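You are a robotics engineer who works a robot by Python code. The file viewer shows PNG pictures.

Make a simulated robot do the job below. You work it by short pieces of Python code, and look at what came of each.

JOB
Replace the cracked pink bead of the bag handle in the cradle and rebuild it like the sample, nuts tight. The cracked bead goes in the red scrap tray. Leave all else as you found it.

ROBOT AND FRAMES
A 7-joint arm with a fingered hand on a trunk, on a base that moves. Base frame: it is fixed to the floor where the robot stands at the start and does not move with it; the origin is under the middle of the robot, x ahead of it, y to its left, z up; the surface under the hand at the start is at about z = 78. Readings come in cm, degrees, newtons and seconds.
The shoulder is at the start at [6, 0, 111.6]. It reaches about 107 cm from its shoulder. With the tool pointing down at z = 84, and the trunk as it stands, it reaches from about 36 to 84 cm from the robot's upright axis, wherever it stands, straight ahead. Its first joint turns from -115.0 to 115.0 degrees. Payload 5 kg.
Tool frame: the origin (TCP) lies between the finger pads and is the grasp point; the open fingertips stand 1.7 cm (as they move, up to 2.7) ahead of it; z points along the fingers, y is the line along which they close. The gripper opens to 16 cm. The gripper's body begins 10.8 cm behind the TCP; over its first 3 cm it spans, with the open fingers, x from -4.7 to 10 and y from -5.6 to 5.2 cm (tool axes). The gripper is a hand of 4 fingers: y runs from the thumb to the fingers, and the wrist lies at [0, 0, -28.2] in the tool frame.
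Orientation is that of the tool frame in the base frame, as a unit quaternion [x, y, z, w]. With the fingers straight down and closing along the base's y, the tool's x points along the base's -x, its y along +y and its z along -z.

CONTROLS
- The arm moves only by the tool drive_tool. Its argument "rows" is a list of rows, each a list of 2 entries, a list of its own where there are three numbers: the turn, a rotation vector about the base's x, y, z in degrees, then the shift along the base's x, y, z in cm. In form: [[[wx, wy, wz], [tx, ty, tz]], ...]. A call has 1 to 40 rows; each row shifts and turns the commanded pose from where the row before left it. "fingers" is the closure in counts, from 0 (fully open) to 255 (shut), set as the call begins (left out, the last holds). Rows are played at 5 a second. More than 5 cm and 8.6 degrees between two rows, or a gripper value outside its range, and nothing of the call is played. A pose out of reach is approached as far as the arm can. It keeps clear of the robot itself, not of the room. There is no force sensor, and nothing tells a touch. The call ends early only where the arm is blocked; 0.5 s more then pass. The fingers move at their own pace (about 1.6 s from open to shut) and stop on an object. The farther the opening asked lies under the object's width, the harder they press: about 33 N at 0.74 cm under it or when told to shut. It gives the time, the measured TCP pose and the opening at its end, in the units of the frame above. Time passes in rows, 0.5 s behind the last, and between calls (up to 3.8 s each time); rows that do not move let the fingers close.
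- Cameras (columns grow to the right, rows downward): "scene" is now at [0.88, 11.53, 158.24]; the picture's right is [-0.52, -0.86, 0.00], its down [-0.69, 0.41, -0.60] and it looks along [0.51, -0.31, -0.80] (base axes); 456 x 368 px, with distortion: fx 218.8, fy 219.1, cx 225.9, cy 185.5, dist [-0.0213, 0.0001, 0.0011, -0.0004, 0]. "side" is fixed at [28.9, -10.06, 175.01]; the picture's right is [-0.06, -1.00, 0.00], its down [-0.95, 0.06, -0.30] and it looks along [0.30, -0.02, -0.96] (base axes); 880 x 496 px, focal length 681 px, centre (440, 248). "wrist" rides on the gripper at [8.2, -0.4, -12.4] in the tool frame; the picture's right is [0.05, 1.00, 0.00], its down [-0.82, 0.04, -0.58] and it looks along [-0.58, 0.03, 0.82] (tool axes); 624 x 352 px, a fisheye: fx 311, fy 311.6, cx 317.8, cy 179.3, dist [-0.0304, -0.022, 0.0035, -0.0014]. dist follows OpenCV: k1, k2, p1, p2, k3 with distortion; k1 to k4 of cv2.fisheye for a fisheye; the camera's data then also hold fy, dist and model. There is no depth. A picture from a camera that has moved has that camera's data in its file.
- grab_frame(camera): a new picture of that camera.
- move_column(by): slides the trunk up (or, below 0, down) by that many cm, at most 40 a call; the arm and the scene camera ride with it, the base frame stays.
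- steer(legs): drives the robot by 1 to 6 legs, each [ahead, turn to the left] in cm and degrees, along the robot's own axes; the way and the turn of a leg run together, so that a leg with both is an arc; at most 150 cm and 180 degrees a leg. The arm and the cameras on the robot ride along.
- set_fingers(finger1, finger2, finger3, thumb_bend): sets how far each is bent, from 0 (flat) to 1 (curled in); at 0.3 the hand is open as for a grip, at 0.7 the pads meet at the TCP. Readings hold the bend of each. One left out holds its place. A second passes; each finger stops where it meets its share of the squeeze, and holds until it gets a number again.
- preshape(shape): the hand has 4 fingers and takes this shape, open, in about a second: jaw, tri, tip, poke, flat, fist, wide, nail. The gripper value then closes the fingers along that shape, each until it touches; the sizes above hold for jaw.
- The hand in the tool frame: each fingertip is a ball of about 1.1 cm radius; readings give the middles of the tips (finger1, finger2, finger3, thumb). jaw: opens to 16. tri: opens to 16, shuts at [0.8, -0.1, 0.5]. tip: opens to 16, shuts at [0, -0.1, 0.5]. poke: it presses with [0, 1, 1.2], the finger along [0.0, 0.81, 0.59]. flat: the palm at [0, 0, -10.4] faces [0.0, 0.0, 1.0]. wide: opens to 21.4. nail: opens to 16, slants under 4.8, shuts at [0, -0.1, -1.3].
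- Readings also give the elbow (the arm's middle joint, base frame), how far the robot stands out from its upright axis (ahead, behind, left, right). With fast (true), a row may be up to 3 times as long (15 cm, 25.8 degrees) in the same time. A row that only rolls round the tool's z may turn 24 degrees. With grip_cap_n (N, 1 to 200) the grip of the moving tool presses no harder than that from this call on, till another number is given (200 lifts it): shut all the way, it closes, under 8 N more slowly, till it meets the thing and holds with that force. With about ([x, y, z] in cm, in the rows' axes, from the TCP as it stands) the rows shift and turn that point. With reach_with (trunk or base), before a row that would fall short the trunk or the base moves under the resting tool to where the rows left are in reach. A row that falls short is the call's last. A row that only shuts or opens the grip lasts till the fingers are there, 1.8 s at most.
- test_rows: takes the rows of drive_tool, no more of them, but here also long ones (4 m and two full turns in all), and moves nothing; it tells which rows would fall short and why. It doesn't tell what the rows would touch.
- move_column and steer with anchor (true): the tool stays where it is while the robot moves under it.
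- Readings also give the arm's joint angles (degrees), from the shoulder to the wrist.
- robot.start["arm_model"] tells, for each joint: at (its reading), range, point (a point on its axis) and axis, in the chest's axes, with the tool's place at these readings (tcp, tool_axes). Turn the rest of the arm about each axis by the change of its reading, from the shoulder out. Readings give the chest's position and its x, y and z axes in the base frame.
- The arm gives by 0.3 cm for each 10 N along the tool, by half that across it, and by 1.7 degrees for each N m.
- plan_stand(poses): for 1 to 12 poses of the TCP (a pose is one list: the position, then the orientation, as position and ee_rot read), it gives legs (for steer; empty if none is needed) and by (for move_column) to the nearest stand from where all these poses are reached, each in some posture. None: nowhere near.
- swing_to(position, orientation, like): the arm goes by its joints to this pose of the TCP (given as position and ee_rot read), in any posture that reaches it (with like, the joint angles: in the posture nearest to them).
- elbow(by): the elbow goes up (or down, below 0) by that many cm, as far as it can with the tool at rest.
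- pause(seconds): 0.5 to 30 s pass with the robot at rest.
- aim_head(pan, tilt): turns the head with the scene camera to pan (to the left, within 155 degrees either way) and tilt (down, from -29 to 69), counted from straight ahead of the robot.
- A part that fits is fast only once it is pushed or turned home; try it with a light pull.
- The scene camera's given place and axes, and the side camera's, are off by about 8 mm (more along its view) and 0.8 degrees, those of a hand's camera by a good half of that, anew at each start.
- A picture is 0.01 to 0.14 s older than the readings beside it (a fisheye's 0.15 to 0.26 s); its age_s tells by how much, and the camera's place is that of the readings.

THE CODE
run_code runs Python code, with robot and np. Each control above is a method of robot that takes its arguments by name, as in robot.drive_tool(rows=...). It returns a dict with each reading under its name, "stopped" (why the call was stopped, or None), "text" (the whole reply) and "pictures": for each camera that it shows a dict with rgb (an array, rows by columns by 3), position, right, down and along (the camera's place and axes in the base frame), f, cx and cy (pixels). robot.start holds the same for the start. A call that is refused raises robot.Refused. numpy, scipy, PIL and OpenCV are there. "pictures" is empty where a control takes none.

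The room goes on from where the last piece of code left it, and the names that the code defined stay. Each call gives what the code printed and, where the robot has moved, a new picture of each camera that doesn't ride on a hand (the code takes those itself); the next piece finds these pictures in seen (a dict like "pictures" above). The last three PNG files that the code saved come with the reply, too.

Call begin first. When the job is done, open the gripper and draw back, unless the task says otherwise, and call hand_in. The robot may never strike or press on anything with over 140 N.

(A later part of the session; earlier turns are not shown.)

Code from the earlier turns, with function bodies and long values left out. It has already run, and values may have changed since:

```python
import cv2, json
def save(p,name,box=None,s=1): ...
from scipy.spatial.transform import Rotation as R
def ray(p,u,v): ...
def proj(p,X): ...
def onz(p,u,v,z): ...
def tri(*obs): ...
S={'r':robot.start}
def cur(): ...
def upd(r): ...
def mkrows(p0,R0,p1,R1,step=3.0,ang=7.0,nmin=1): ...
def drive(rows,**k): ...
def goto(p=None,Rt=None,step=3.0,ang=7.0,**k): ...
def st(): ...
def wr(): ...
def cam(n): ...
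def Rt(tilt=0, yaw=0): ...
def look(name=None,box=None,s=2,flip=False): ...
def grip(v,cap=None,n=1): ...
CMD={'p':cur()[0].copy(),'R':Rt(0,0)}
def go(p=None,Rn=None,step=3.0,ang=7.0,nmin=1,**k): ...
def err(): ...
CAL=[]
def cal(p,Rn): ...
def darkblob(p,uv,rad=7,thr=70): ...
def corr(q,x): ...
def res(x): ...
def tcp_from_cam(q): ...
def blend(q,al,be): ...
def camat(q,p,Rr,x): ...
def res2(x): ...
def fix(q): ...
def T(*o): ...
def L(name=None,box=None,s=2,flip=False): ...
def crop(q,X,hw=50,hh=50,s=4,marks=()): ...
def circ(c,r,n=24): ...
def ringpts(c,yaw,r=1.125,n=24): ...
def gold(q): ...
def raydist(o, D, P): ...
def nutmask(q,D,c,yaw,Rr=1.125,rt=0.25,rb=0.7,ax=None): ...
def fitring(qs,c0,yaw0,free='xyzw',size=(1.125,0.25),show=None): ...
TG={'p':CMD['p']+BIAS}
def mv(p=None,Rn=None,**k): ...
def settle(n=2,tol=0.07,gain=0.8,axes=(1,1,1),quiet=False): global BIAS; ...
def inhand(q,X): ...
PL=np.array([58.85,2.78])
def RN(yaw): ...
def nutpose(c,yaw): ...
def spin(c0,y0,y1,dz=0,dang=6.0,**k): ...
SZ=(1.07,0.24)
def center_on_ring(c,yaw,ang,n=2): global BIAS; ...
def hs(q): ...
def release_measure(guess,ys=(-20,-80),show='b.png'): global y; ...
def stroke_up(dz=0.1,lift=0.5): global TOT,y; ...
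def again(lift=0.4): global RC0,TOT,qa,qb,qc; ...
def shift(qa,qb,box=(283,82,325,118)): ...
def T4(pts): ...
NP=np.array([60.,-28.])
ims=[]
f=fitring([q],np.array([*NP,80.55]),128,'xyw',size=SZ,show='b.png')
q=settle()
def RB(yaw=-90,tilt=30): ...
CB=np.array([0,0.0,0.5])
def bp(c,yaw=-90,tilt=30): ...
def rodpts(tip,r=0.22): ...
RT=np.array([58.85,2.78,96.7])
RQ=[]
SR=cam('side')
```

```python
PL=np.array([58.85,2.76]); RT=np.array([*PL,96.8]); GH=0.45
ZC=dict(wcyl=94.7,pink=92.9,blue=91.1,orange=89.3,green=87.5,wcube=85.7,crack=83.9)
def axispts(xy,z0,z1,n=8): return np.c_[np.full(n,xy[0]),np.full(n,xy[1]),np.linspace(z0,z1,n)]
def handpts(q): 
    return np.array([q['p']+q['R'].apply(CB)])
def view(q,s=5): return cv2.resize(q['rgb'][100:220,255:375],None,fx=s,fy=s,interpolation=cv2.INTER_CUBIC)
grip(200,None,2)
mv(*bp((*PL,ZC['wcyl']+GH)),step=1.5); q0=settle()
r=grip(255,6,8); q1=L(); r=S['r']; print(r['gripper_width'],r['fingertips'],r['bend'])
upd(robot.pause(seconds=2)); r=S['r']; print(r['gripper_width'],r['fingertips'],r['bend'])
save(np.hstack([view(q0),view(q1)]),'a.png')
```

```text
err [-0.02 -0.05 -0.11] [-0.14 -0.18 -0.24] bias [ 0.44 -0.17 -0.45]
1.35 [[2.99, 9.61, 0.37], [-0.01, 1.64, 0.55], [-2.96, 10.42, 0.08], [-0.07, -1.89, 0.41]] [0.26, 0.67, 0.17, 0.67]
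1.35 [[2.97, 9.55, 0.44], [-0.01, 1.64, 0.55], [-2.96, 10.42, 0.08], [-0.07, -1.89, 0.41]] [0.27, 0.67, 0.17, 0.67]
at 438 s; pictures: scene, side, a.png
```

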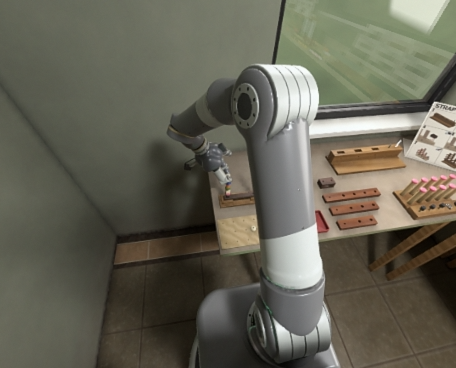

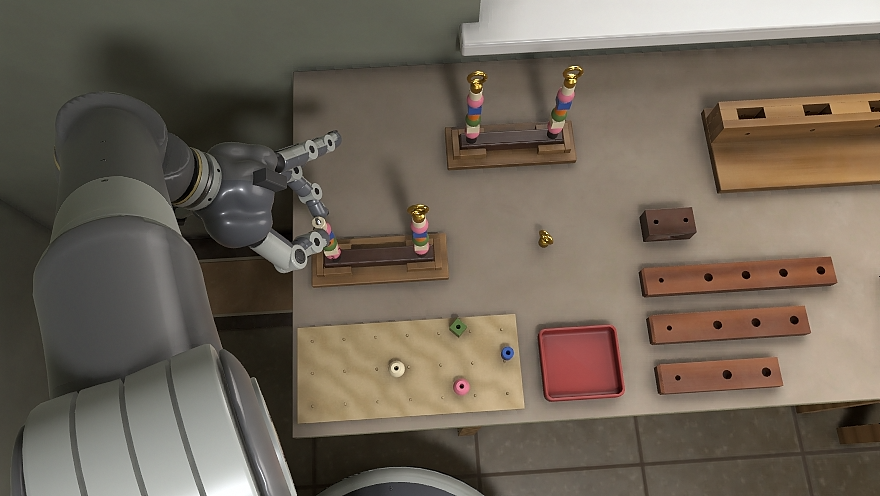

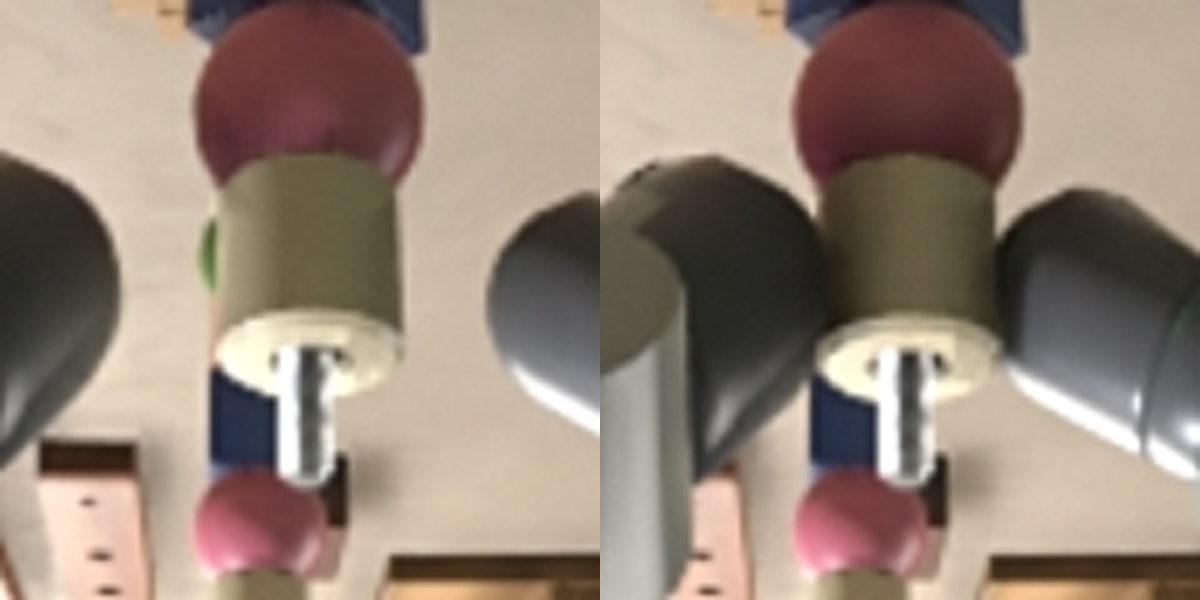

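```python
r=upd(robot.set_fingers(finger1=0,finger3=0)); print(r['gripper_width'],r['fingertips'],r['bend'])
q2=L()
mv(TG['p']+[0,0,1.2],step=0.4); q3=L(); r=S['r']; print(r['gripper_width'],r['fingertips'],r['bend'],q3['p']-TG['p'])
save(np.hstack([view(q2),view(q3)]),'a.png')
```

```text
11.28 [[3.0, 10.59, -0.09], [-0.01, 1.64, 0.55], [-3.06, 10.66, -0.13], [-0.07, -1.89, 0.41]] [0.18, 0.67, 0.15, 0.67]
11.55 [[2.98, 10.84, -0.18], [-0.01, 1.64, 0.55], [-3.03, 10.8, -0.22], [-0.07, -1.89, 0.41]] [0.16, 0.67, 0.15, 0.67] [-0.04 -0.05 -0.2 ]
at 441 s; pictures: scene, side, a.png
```

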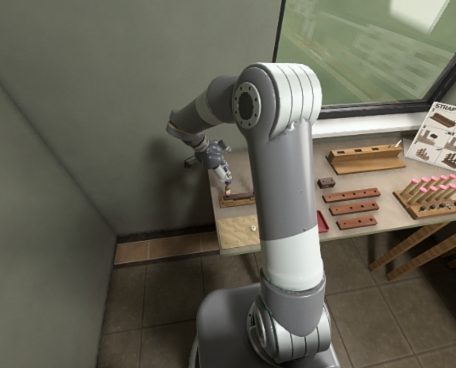

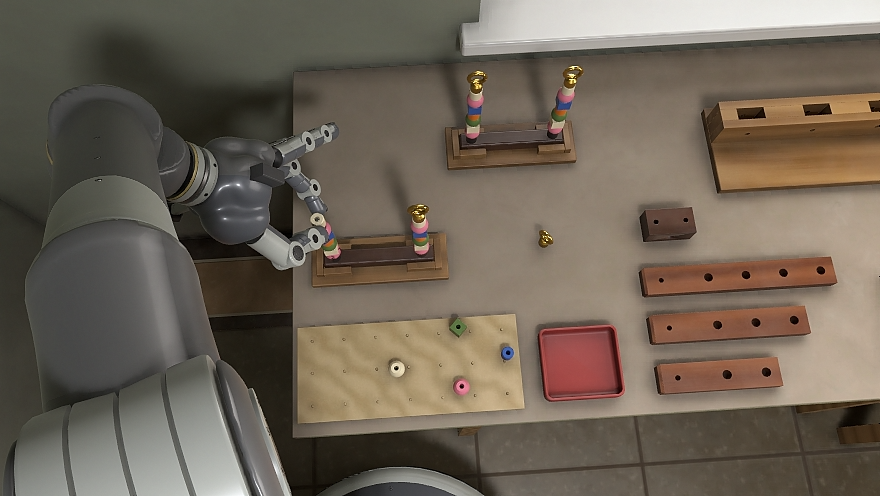

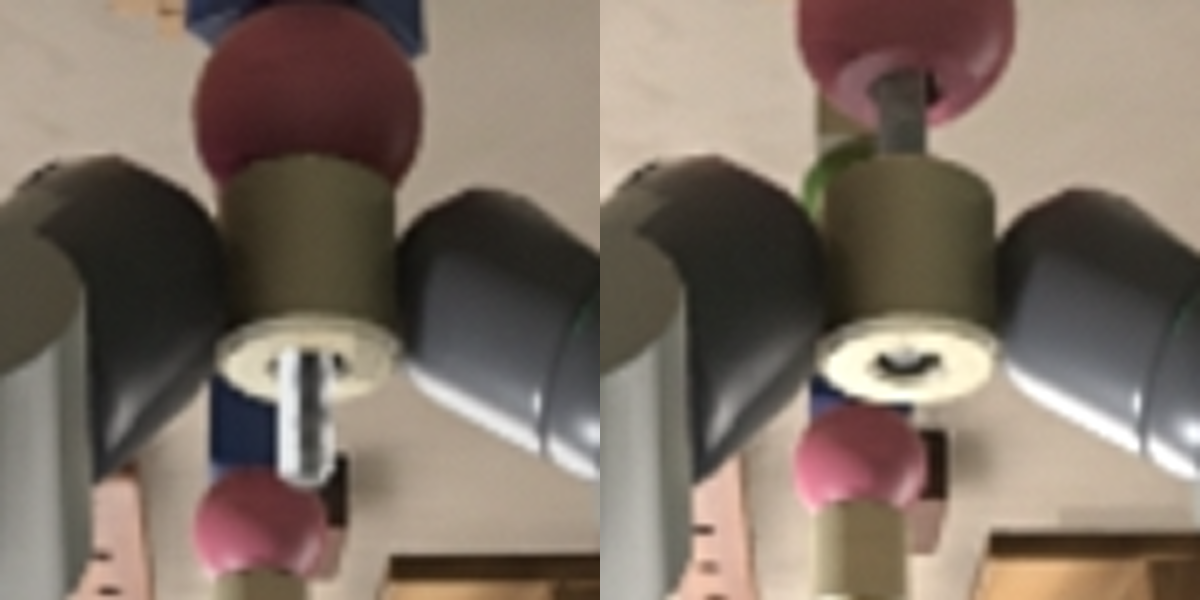

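```python
r=upd(robot.set_fingers(finger1=0,finger3=0)); print(r['fingertips'],r['bend'])
REF={}
def sideview(s_,c=(317,217),h=12,z=20): return cv2.resize(s_['rgb'][c[1]-h:c[1]+h,c[0]-h:c[0]+h],None,fx=z,fy=z,interpolation=cv2.INTER_CUBIC)
def leave(name,yaw=-90,tilt=30):
    out=[]
    for zb in (96.2,97.2):
        mv(*bp((*PL,zb+0.9+GH),yaw,tilt),step=0.8); q=L(); s_=cam('side'); out.append((q,s_)); print(zb,q['p']-TG['p'])
    REF[name]=out
    save(np.vstack([np.hstack([view(o[0],4) for o in out]),np.hstack([sideview(o[1]) for o in out])]),'a.png')
leave('wcyl')
```

```text
[[2.94, 11.56, -0.81], [-0.01, 1.64, 0.55], [-2.96, 10.97, -0.31], [-0.07, -1.89, 0.41]] [0.1, 0.67, 0.13, 0.67]
96.2 [ 0.08 -0.01  0.04]
97.2 [ 0.08  0.1  -0.09]
at 444 s; pictures: scene, side, a.png
```

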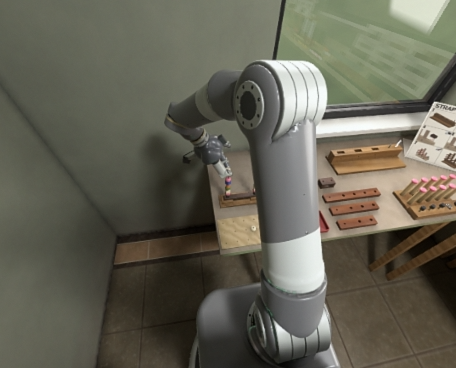

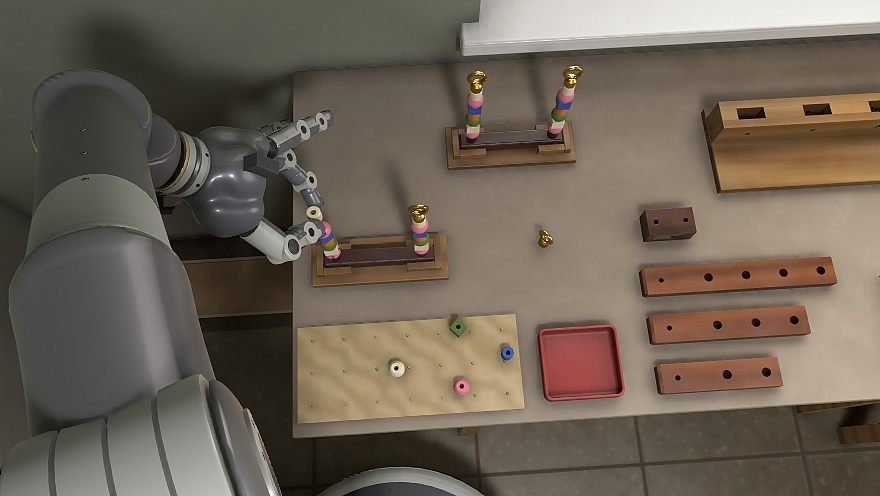

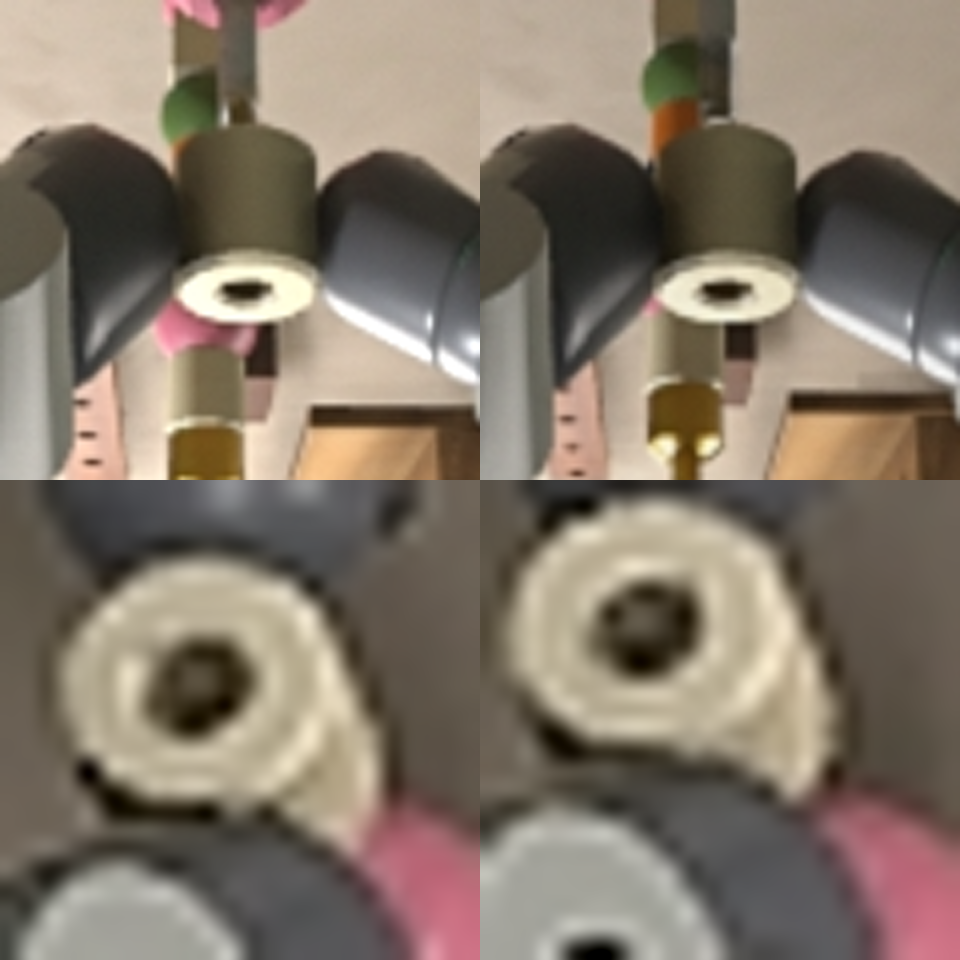

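```python
SLOT=dict(wcyl=(40.5,-9.1,78.4),pink=(40.5,-0.12,78.4),green=(40.5,4.37,78.4),blue=(69,-5,78.0),orange=(69,-0.5,78.0),wcube=(69,4,78.0))
s=SLOT['wcyl']
mv(*bp((*PL,101))); mv(*bp((s[0],2.76,101))); mv(*bp((s[0],s[1],90))); mv(*bp((s[0],s[1],s[2]+1.35+0.8))); q=settle(); st(); print(S['r']['fingertips'])
save(q,'a.png',None,2)
```

```text
err [0.03 0.09 0.03] [ 0.08 -0.09 -0.09] bias [ 0.42 -0.12 -0.31]
t 452.1 pos [40.44, -8.69, 81.1] rot [0.68, 0.686, -0.17, 0.195] w 12.52 J [3.3, 30.4, 12.6, 139.3, -84.3, 44.6, 64.9] elb [28.93, -0.46, 143.02]
[[3.02, 11.68, -0.86], [-0.01, 1.64, 0.55], [-2.95, 11.27, -0.38], [-0.07, -1.89, 0.41]]
at 452 s; pictures: scene, side, a.png
```

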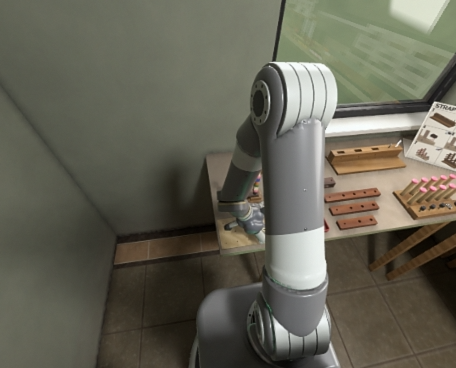

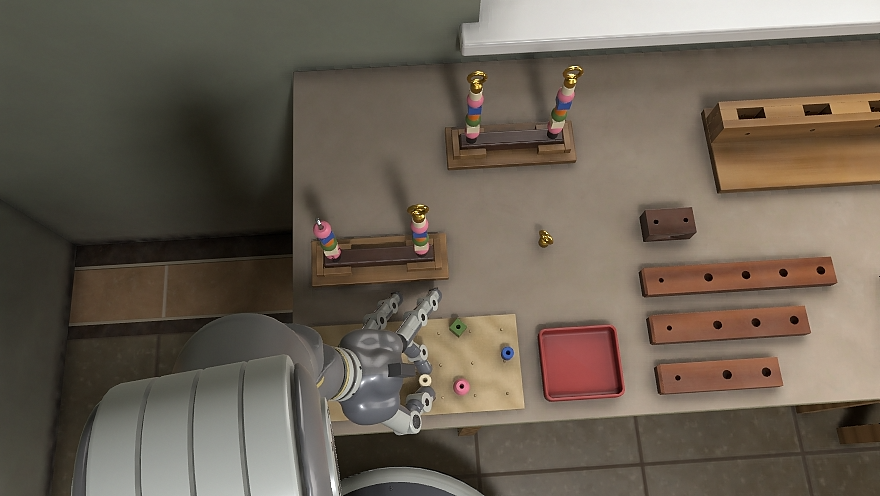

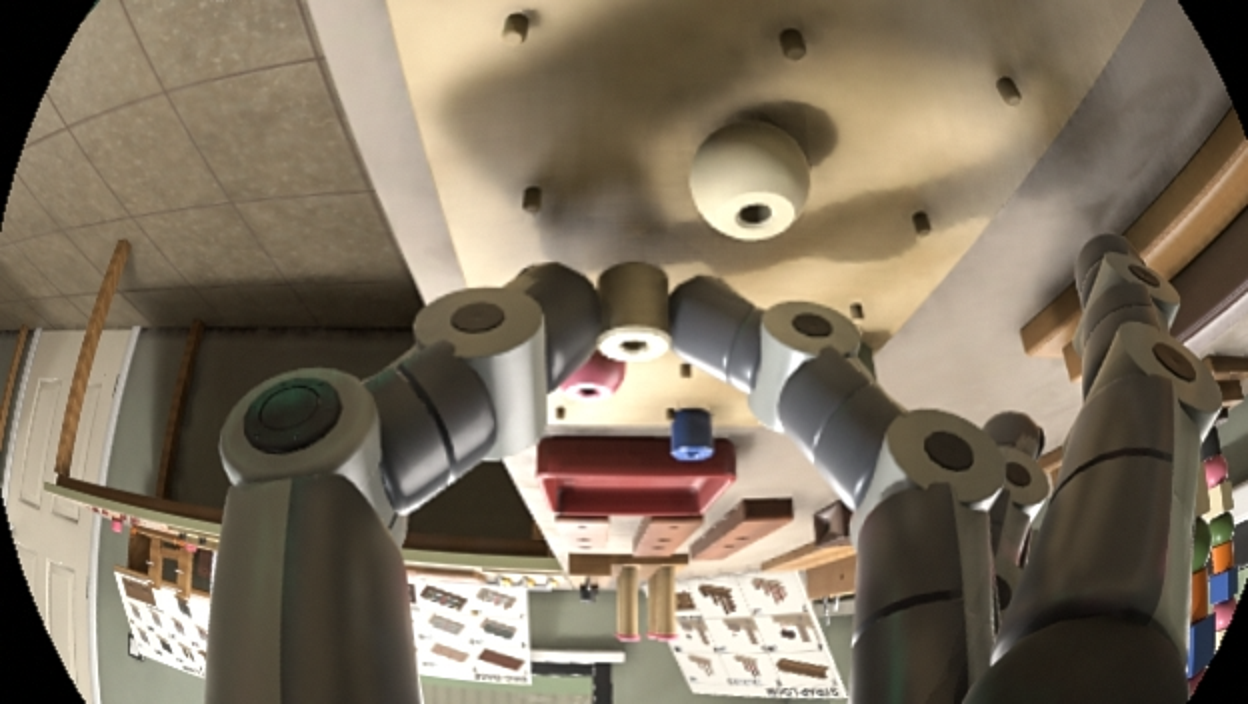

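```python
ims=[]; qh=q
for dz in (0.35,0.1,-0.05,-0.2):
    mv(*bp((s[0],s[1],s[2]+1.35+dz)),step=0.3); q=L(); e=q['p']-TG['p']; print(dz,e,(CMD['R'].inv()*q['R']).as_rotvec(degrees=True),shift(qh,q,(303,150,331,182)),S['r']['fingertips'][0]); ims.append(view(q,3))
    if e[2]>0.17: break
save(np.hstack(ims),'a.png')
```

```text
0.35 [ 0.15 -0.05  0.03] [ 0.23 -0.09  0.05] (np.float64(0.375), np.float64(0.125)) [2.94, 12.27, -1.29]
0.1 [ 0.02 -0.08  0.28] [ 0.35 -0.22  0.04] (np.float64(-0.25), np.float64(0.375)) [2.97, 12.62, -1.59]
at 455 s; pictures: scene, side, a.png
```

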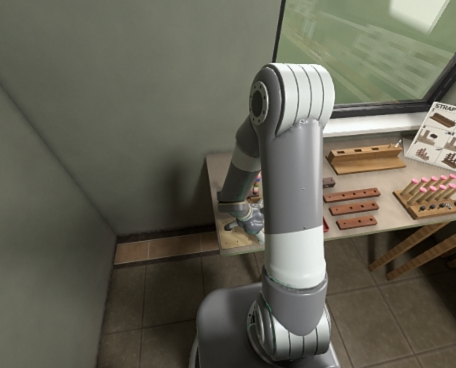

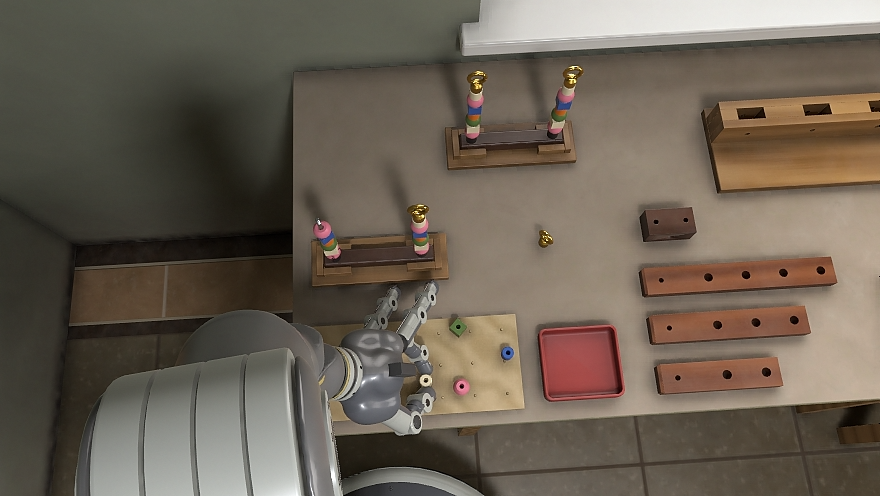

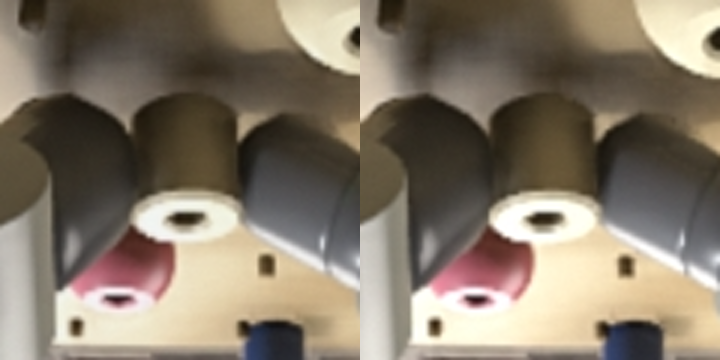

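```python
print('grasp',inhand(q1,(*PL,93.8)),q1['p'][2]-93.8)
mv(*bp((s[0],s[1],s[2]+1.35+0.9)),step=0.3)
SLOT['wcyl']=s=(40.5,-9.7,78.4)
mv(*bp((s[0],s[1],s[2]+1.35+0.9)),step=0.3); qh=settle(n=1)
ims=[]
for dz in (0.35,0.1,-0.1,-0.25):
    mv(*bp((s[0],s[1],s[2]+1.35+dz)),step=0.3); q=L(); e=q['p']-TG['p']; print(dz,e,(CMD['R'].inv()*q['R']).as_rotvec(degrees=True),shift(qh,q,(303,150,331,182)),q['p'][2]-78.4); ims.append(view(q,3))
    if e[2]>0.17: break
save(np.hstack(ims),'a.png'); save(q,'b.png',None,2)
```

```text
grasp [ 0.67 -0.02  1.55] 1.6770954690674529
err [ 0.01 -0.07 -0.1 ] [ 0.01 -0.06 -0.21] bias [ 0.43 -0.18 -0.39]
0.35 [0.09 0.01 0.15] [ 0.33 -0.04  0.08] (np.float64(0.625), np.float64(0.125)) 2.284943543705438
0.1 [0.1  0.02 0.4 ] [ 0.47 -0.17 -0.06] (np.float64(0.625), np.float64(0.125)) 2.283597987661196
at 461 s; pictures: scene, side, a.png, b.png
```

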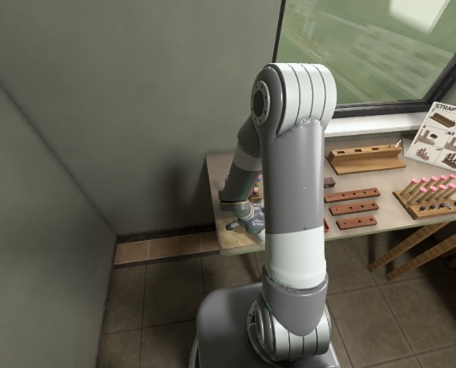

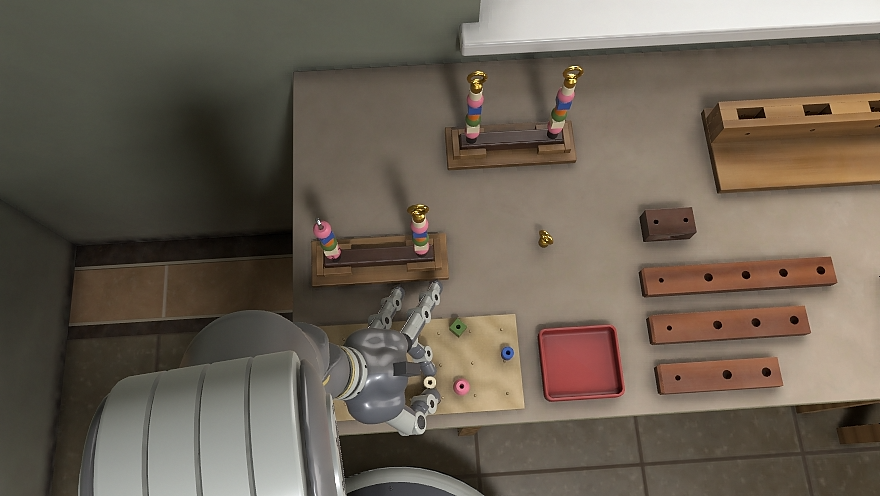

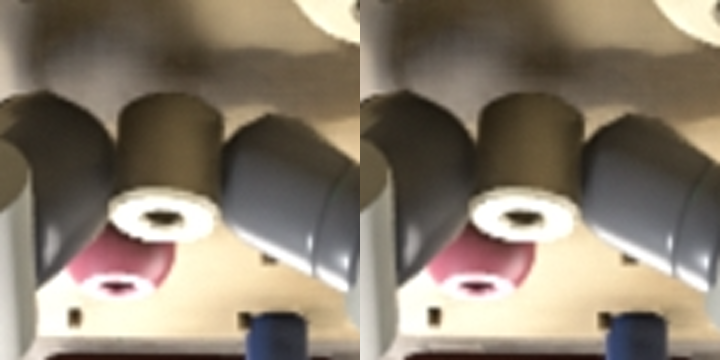

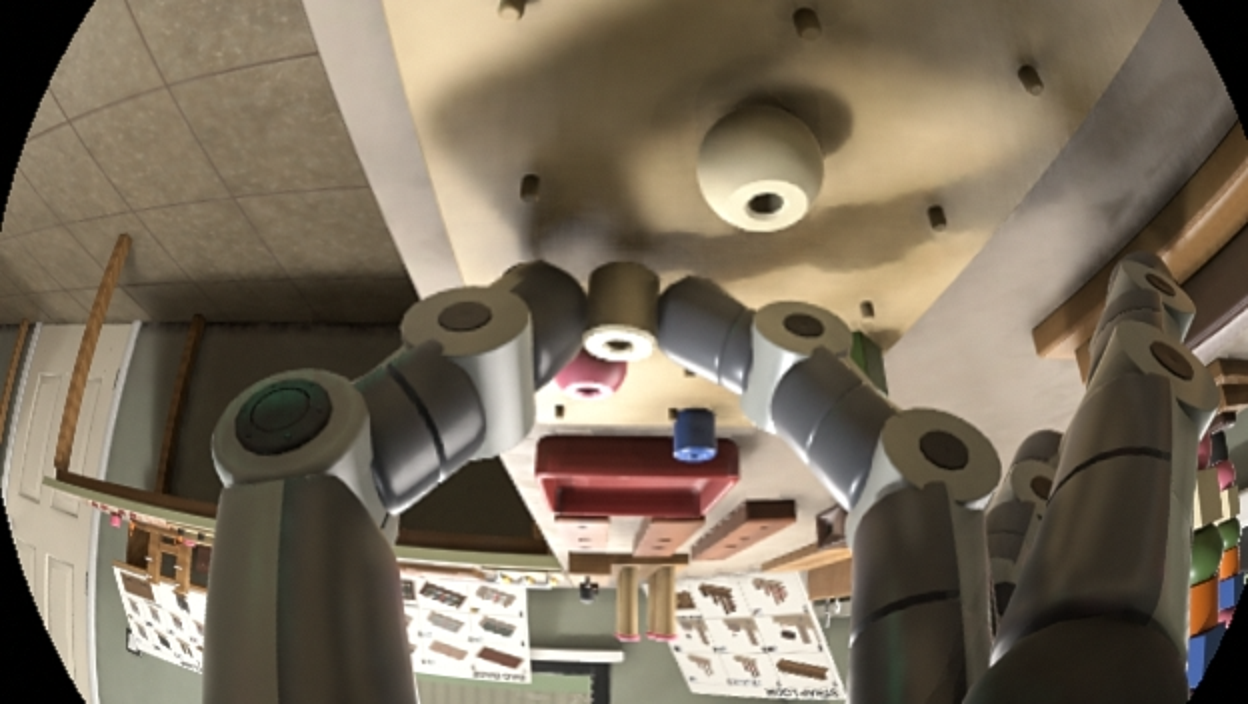

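```python
qlow=q
mv(*bp((s[0],s[1],s[2]+1.35+1.2)),step=0.3); qh2=L(); print(S['r']['fingertips'])
def pegpts(z): return np.array([(x,y_,z) for x in (38.28,42.75,47.23) for y_ in (2.13,-2.37,-6.86,-11.35,-15.86,-20.3)])
def overlay(q,sets,s=3,box=None):
    im=cv2.resize(q['rgb'],None,fx=s,fy=s,interpolation=cv2.INTER_CUBIC)
    for P_,c in sets:
        for X in P_:
            t=(proj(q,X)+0.5)*s-0.5; cv2.circle(im,(int(round(t[0])),int(round(t[1]))),2,c,-1)
    if box: im=im[box[1]*s:box[3]*s,box[0]*s:box[2]*s]
    return im
save(overlay(qh2,[(pegpts(78.4),(255,0,0)),(pegpts(79.0),(0,255,0))],4,(200,0,560,250)),'a.png')
save(overlay(fix(CAL[3]),[(pegpts(78.4),(255,0,0)),(pegpts(79.0),(0,255,0))],4,(230,0,500,230)),'b.png')
```

```text
[[2.97, 12.62, -1.59], [-0.04, 1.32, 0.51], [-3.06, 12.23, -1.28], [-0.09, -2.54, 0.43]]
at 462 s; pictures: scene, side, a.png, b.png
```

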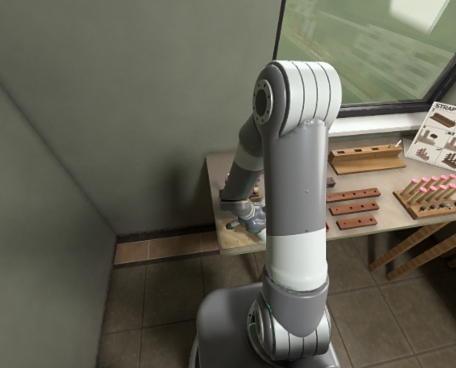

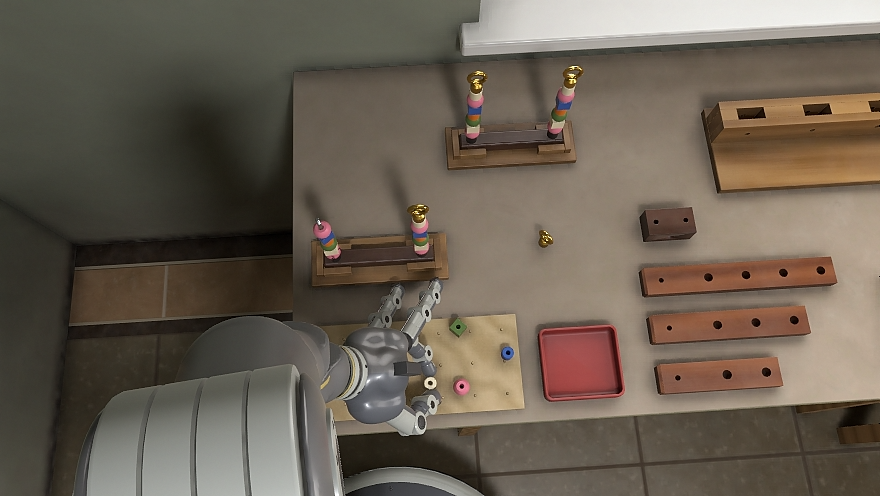

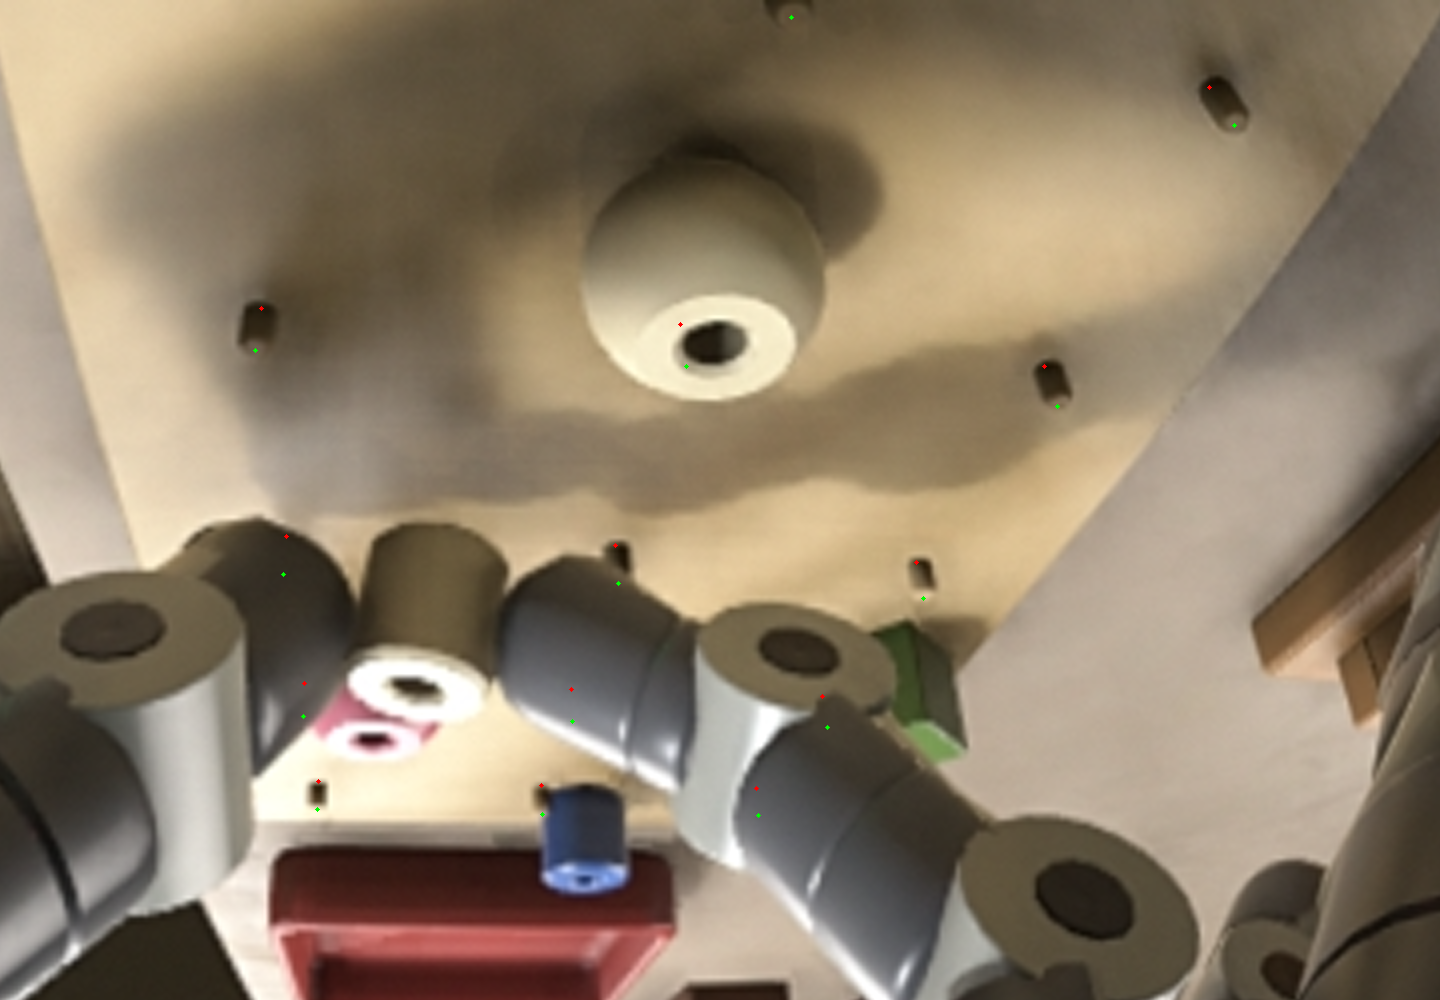

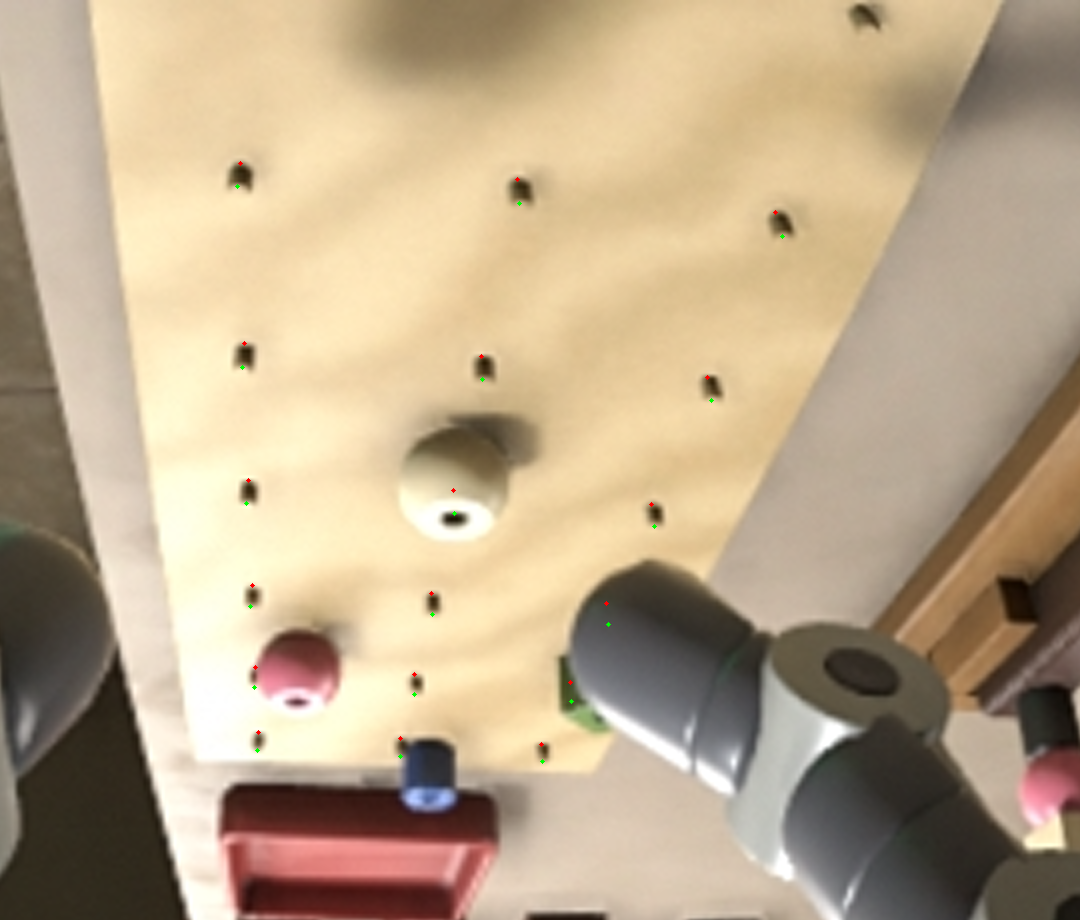

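```python
SLOT['wcyl']=s=(40.5,-9.2,78.4)
mv(*bp((s[0],s[1],s[2]+1.35+0.85)),step=0.3)
r=grip(255,6,5); q=L(); print(S['r']['gripper_width'],S['r']['fingertips'],q['p'])
save(np.hstack([view(q1,4),view(qh2,4),view(q,4)]),'a.png')
```

```text
1.36 [[3.01, 9.48, 0.42], [0.06, 1.39, 0.51], [-2.97, 9.98, 0.3], [0.05, -2.02, 0.39]] [40.51 -8.95 81.02]
at 465 s; pictures: scene, side, a.png
```

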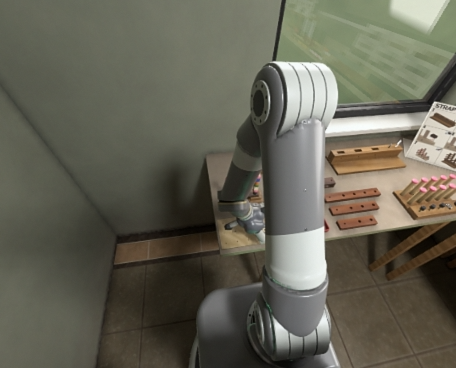

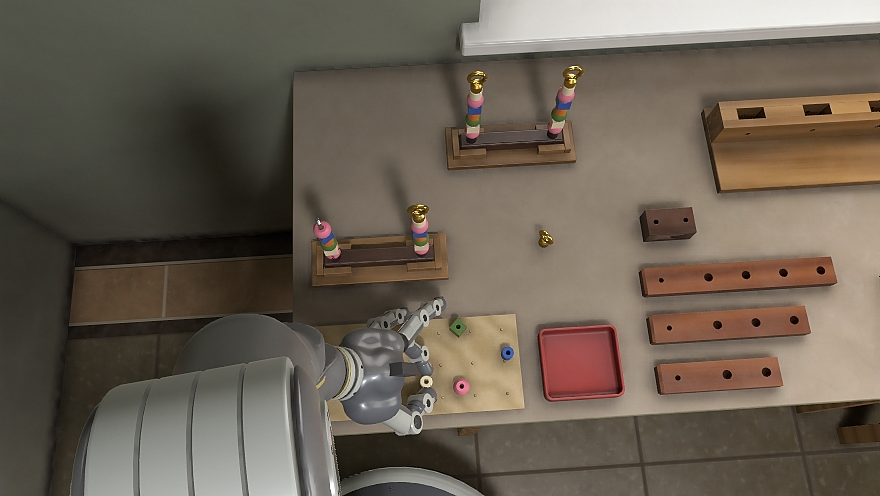

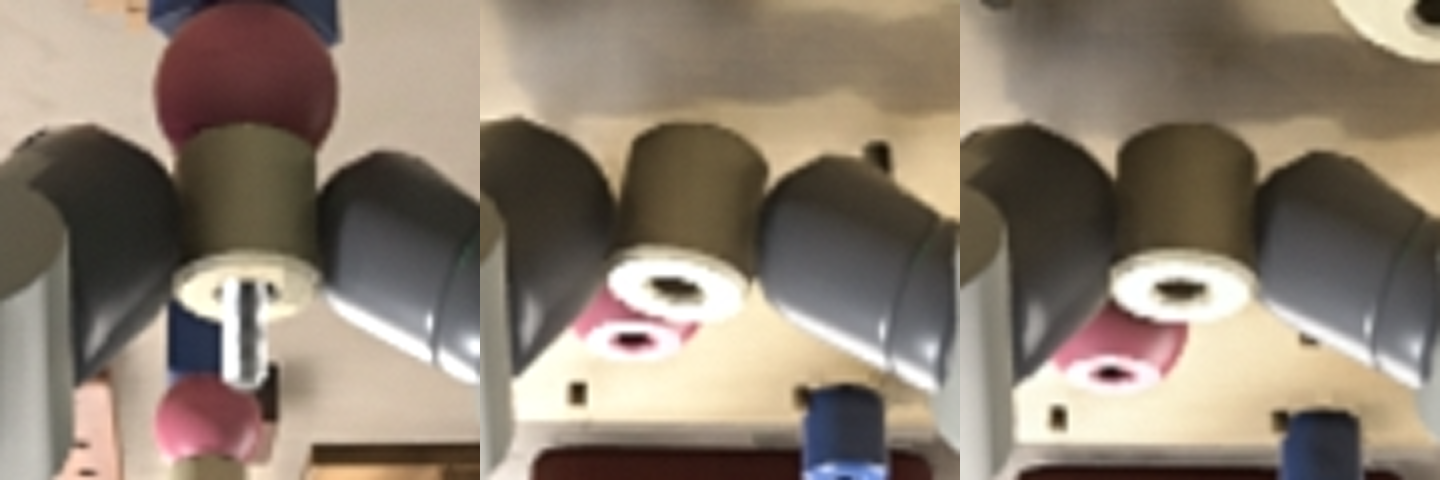

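```python
Rn=Rt(28,-90)*R.from_euler('x',0,degrees=True)
for zt in (80.7,80.48):
    mv((40.5,-8.95,zt),Rn,step=0.3); q=L(); print(q['p'],(CMD['R'].inv()*q['R']).as_rotvec(degrees=True),S['r']['fingertips'])
ims=[view(q,4)]
grip(226,None,2); q=L(); ims.append(view(q,4))
grip(205,None,2); q=L(); ims.append(view(q,4))
save(np.hstack(ims),'a.png')
```

```text
[40.66 -8.92 80.73] [-0.28 -0.02  0.16] [[2.99, 9.67, 0.27], [-0.06, 1.3, 0.56], [-2.98, 9.55, 0.41], [0.02, -2.16, 0.43]]
[40.63 -8.94 80.61] [-0.05 -0.11  0.23] [[2.99, 9.67, 0.27], [0.05, 1.42, 0.49], [-2.98, 9.55, 0.41], [0.02, -2.16, 0.43]]
at 470 s; pictures: scene, side, a.png
```

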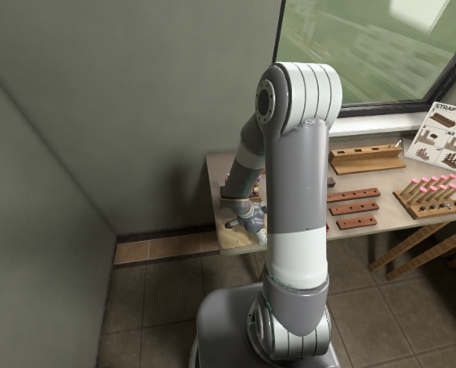

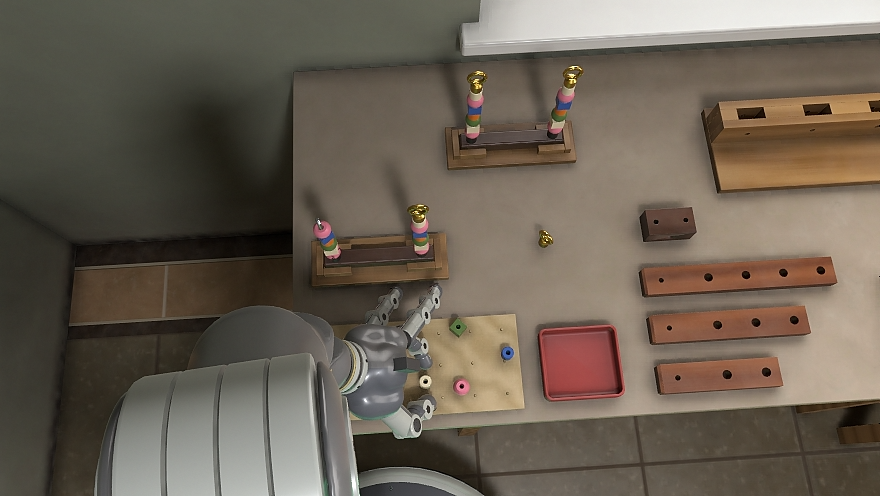

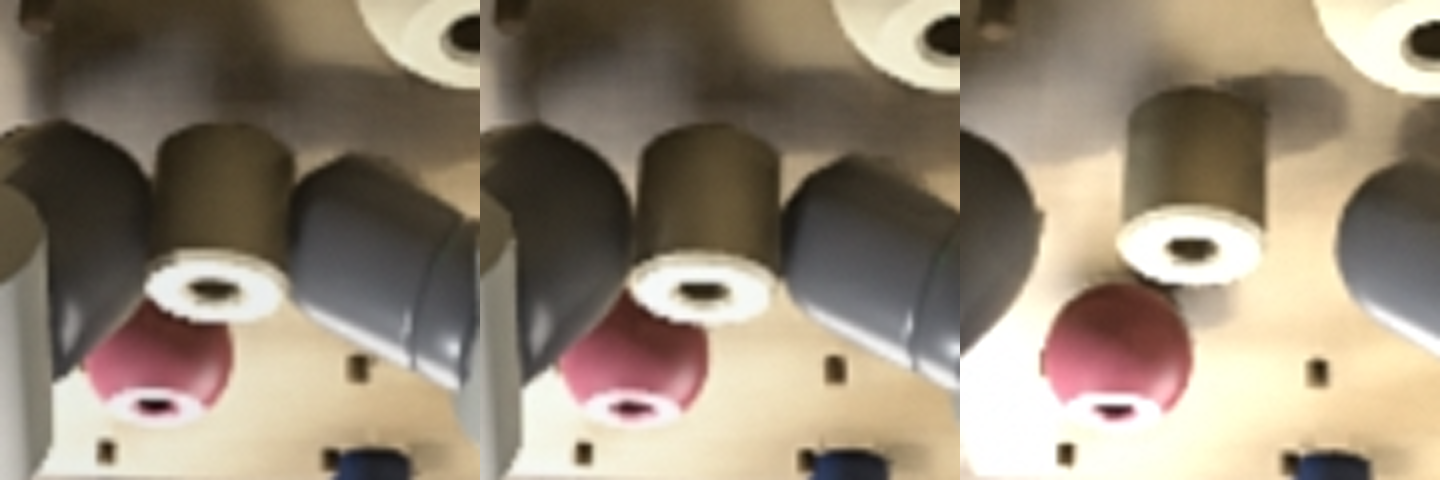

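```python
mv(TG['p']+[0,0,3],step=1); mv((40.5,0,102)); grip(218,None,1); mv((69,3,102),RB()); 
def probe(xy,Rn,z0,zs):
    mv((*xy,z0+0.5),Rn); mv((*xy,z0),Rn,step=0.3); q=settle(n=1,quiet=True); z=z0; out=[]; r0=(CMD['R'].inv()*q['R']).as_rotvec(degrees=True)
    while z>zs+1.3:
        z-=0.2; mv((*xy,z),Rn); q=L(); e=q['p'][2]-z; out.append(round(e,2))
        if e>0.27: break
    print(out,'contact TCP height',round(q['p'][2]-zs,2),(CMD['R'].inv()*q['R']).as_rotvec(degrees=True)-r0,S['r']['fingertips'])
    mv((*xy,z0+1),Rn,step=0.5); return q
for tl,ph in ((0,0),(15,0)):
    print(tl,ph); q=probe((69,0),Rt(tl,-90)*R.from_euler('x',ph,degrees=True),80.6,78.0)
save(q,'a.png',None,2)
```

```text
0 0
[np.float64(0.06), np.float64(0.01), np.float64(-0.08), np.float64(0.11), np.float64(0.34)] contact TCP height 1.94 [0.07 0.01 0.03] [[3.02, 12.53, -1.44], [-0.01, 2.21, 0.6], [-2.95, 12.51, -1.48], [-0.04, -2.42, 0.39]]
15 0
[np.float64(0.01), np.float64(-0.09), np.float64(0.02), np.float64(0.24), np.float64(0.47)] contact TCP height 2.07 [ 0.28  0.05 -0.05] [[3.02, 12.53, -1.44], [-0.01, 2.21, 0.6], [-2.95, 12.51, -1.48], [0.04, -2.46, 0.43]]
at 497 s; pictures: scene, side, a.png
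```

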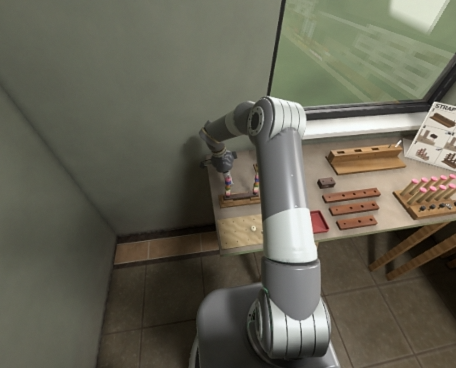

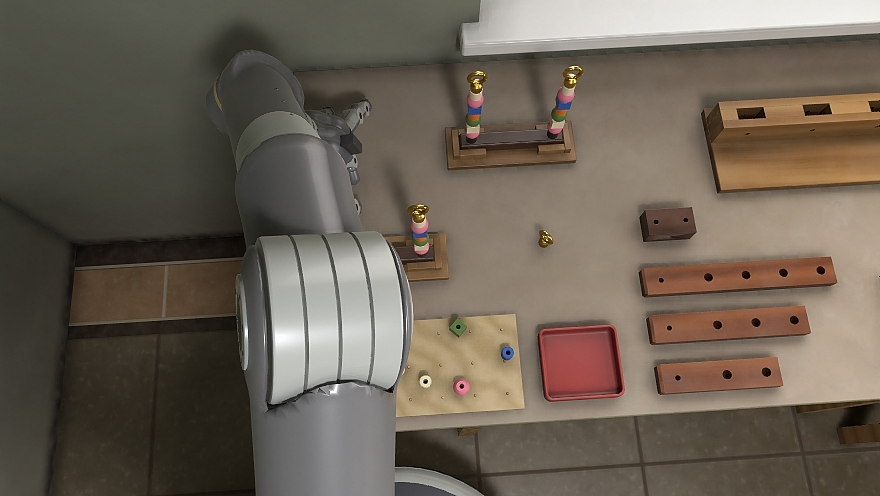

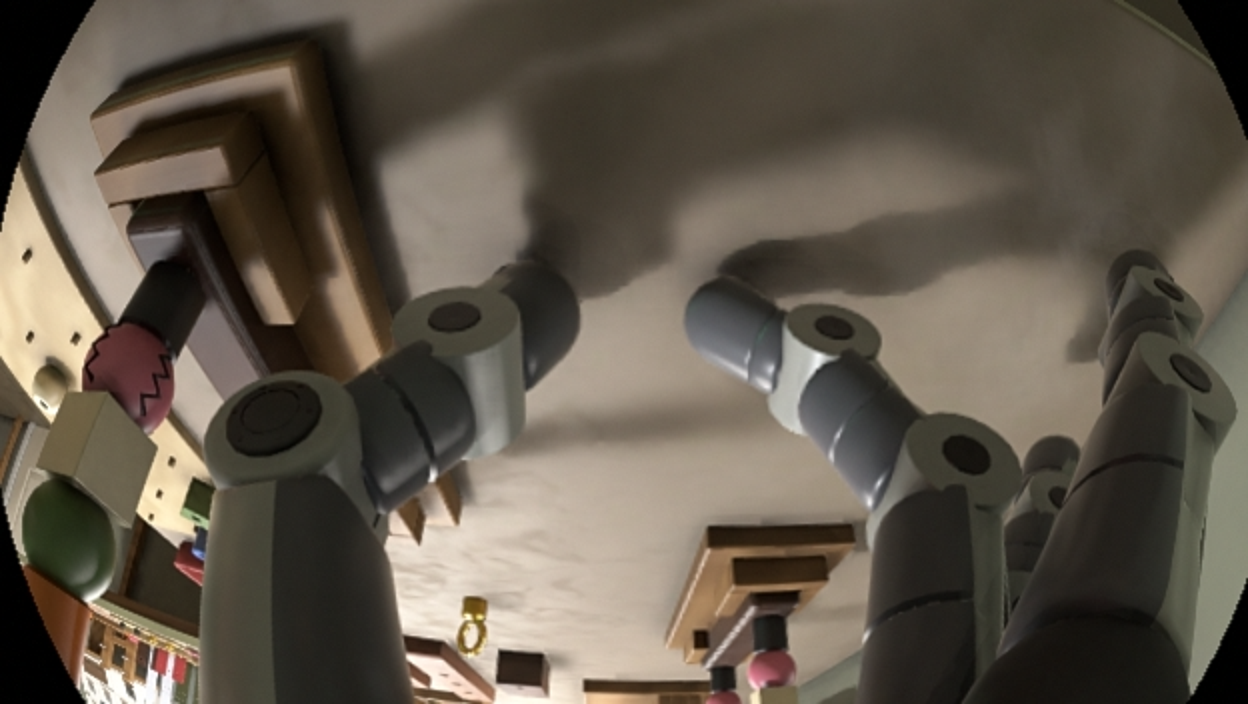

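```python
def RB(yaw=-90,tilt=0): return Rt(tilt,yaw)*R.from_euler('x',-1,degrees=True)
def bp(c,yaw=-90,tilt=0):
    Rn=RB(yaw,tilt); return np.array(c,float)-Rn.apply(CB),Rn
GH=0.62
grip(195,None,1); mv((69,3,102),RB()); mv(*bp((*PL,100))); qh=settle(n=1); st()
mv(*bp((*PL,ZC['pink']+GH)),step=1.5); q0=settle()
r=grip(255,6,8); q1=L(); r=S['r']; print(r['gripper_width'],r['fingertips'])
mv(TG['p']+[0,0,1.2],step=0.4); q2=L(); print(shift(q1,q2,(298,135,335,160)))
save(np.hstack([view(q0,4),view(q1,4),view(q2,4)]),'a.png')
save(crop(qh,RT,25,30,8,[rodpts(RT,0.25)]),'b.png')
```

```text
err [ 0.13  0.14 -0.05] [ 0.18 -0.02 -0.26] bias [ 0.49 -0.32 -0.6 ]
t 502.3 pos [58.93, 2.9, 100.47] rot [0.709, 0.705, 0.007, 0.005] w 3.64 J [28.8, 25.0, 39.8, 102.1, -37.5, 68.7, -0.6] elb [23.89, -7.07, 145.63]
err [-0.08  0.02  0.09] [ 0.14  0.02 -0.32] bias [ 0.48 -0.24 -0.41]
1.79 [[3.04, 9.82, 0.44], [-0.02, 1.87, 0.65], [-3.03, 9.47, 0.35], [0.03, -1.99, 0.43]]
(np.float64(0.5), np.float64(-0.75))
at 511 s; pictures: scene, side, a.png, b.png
```

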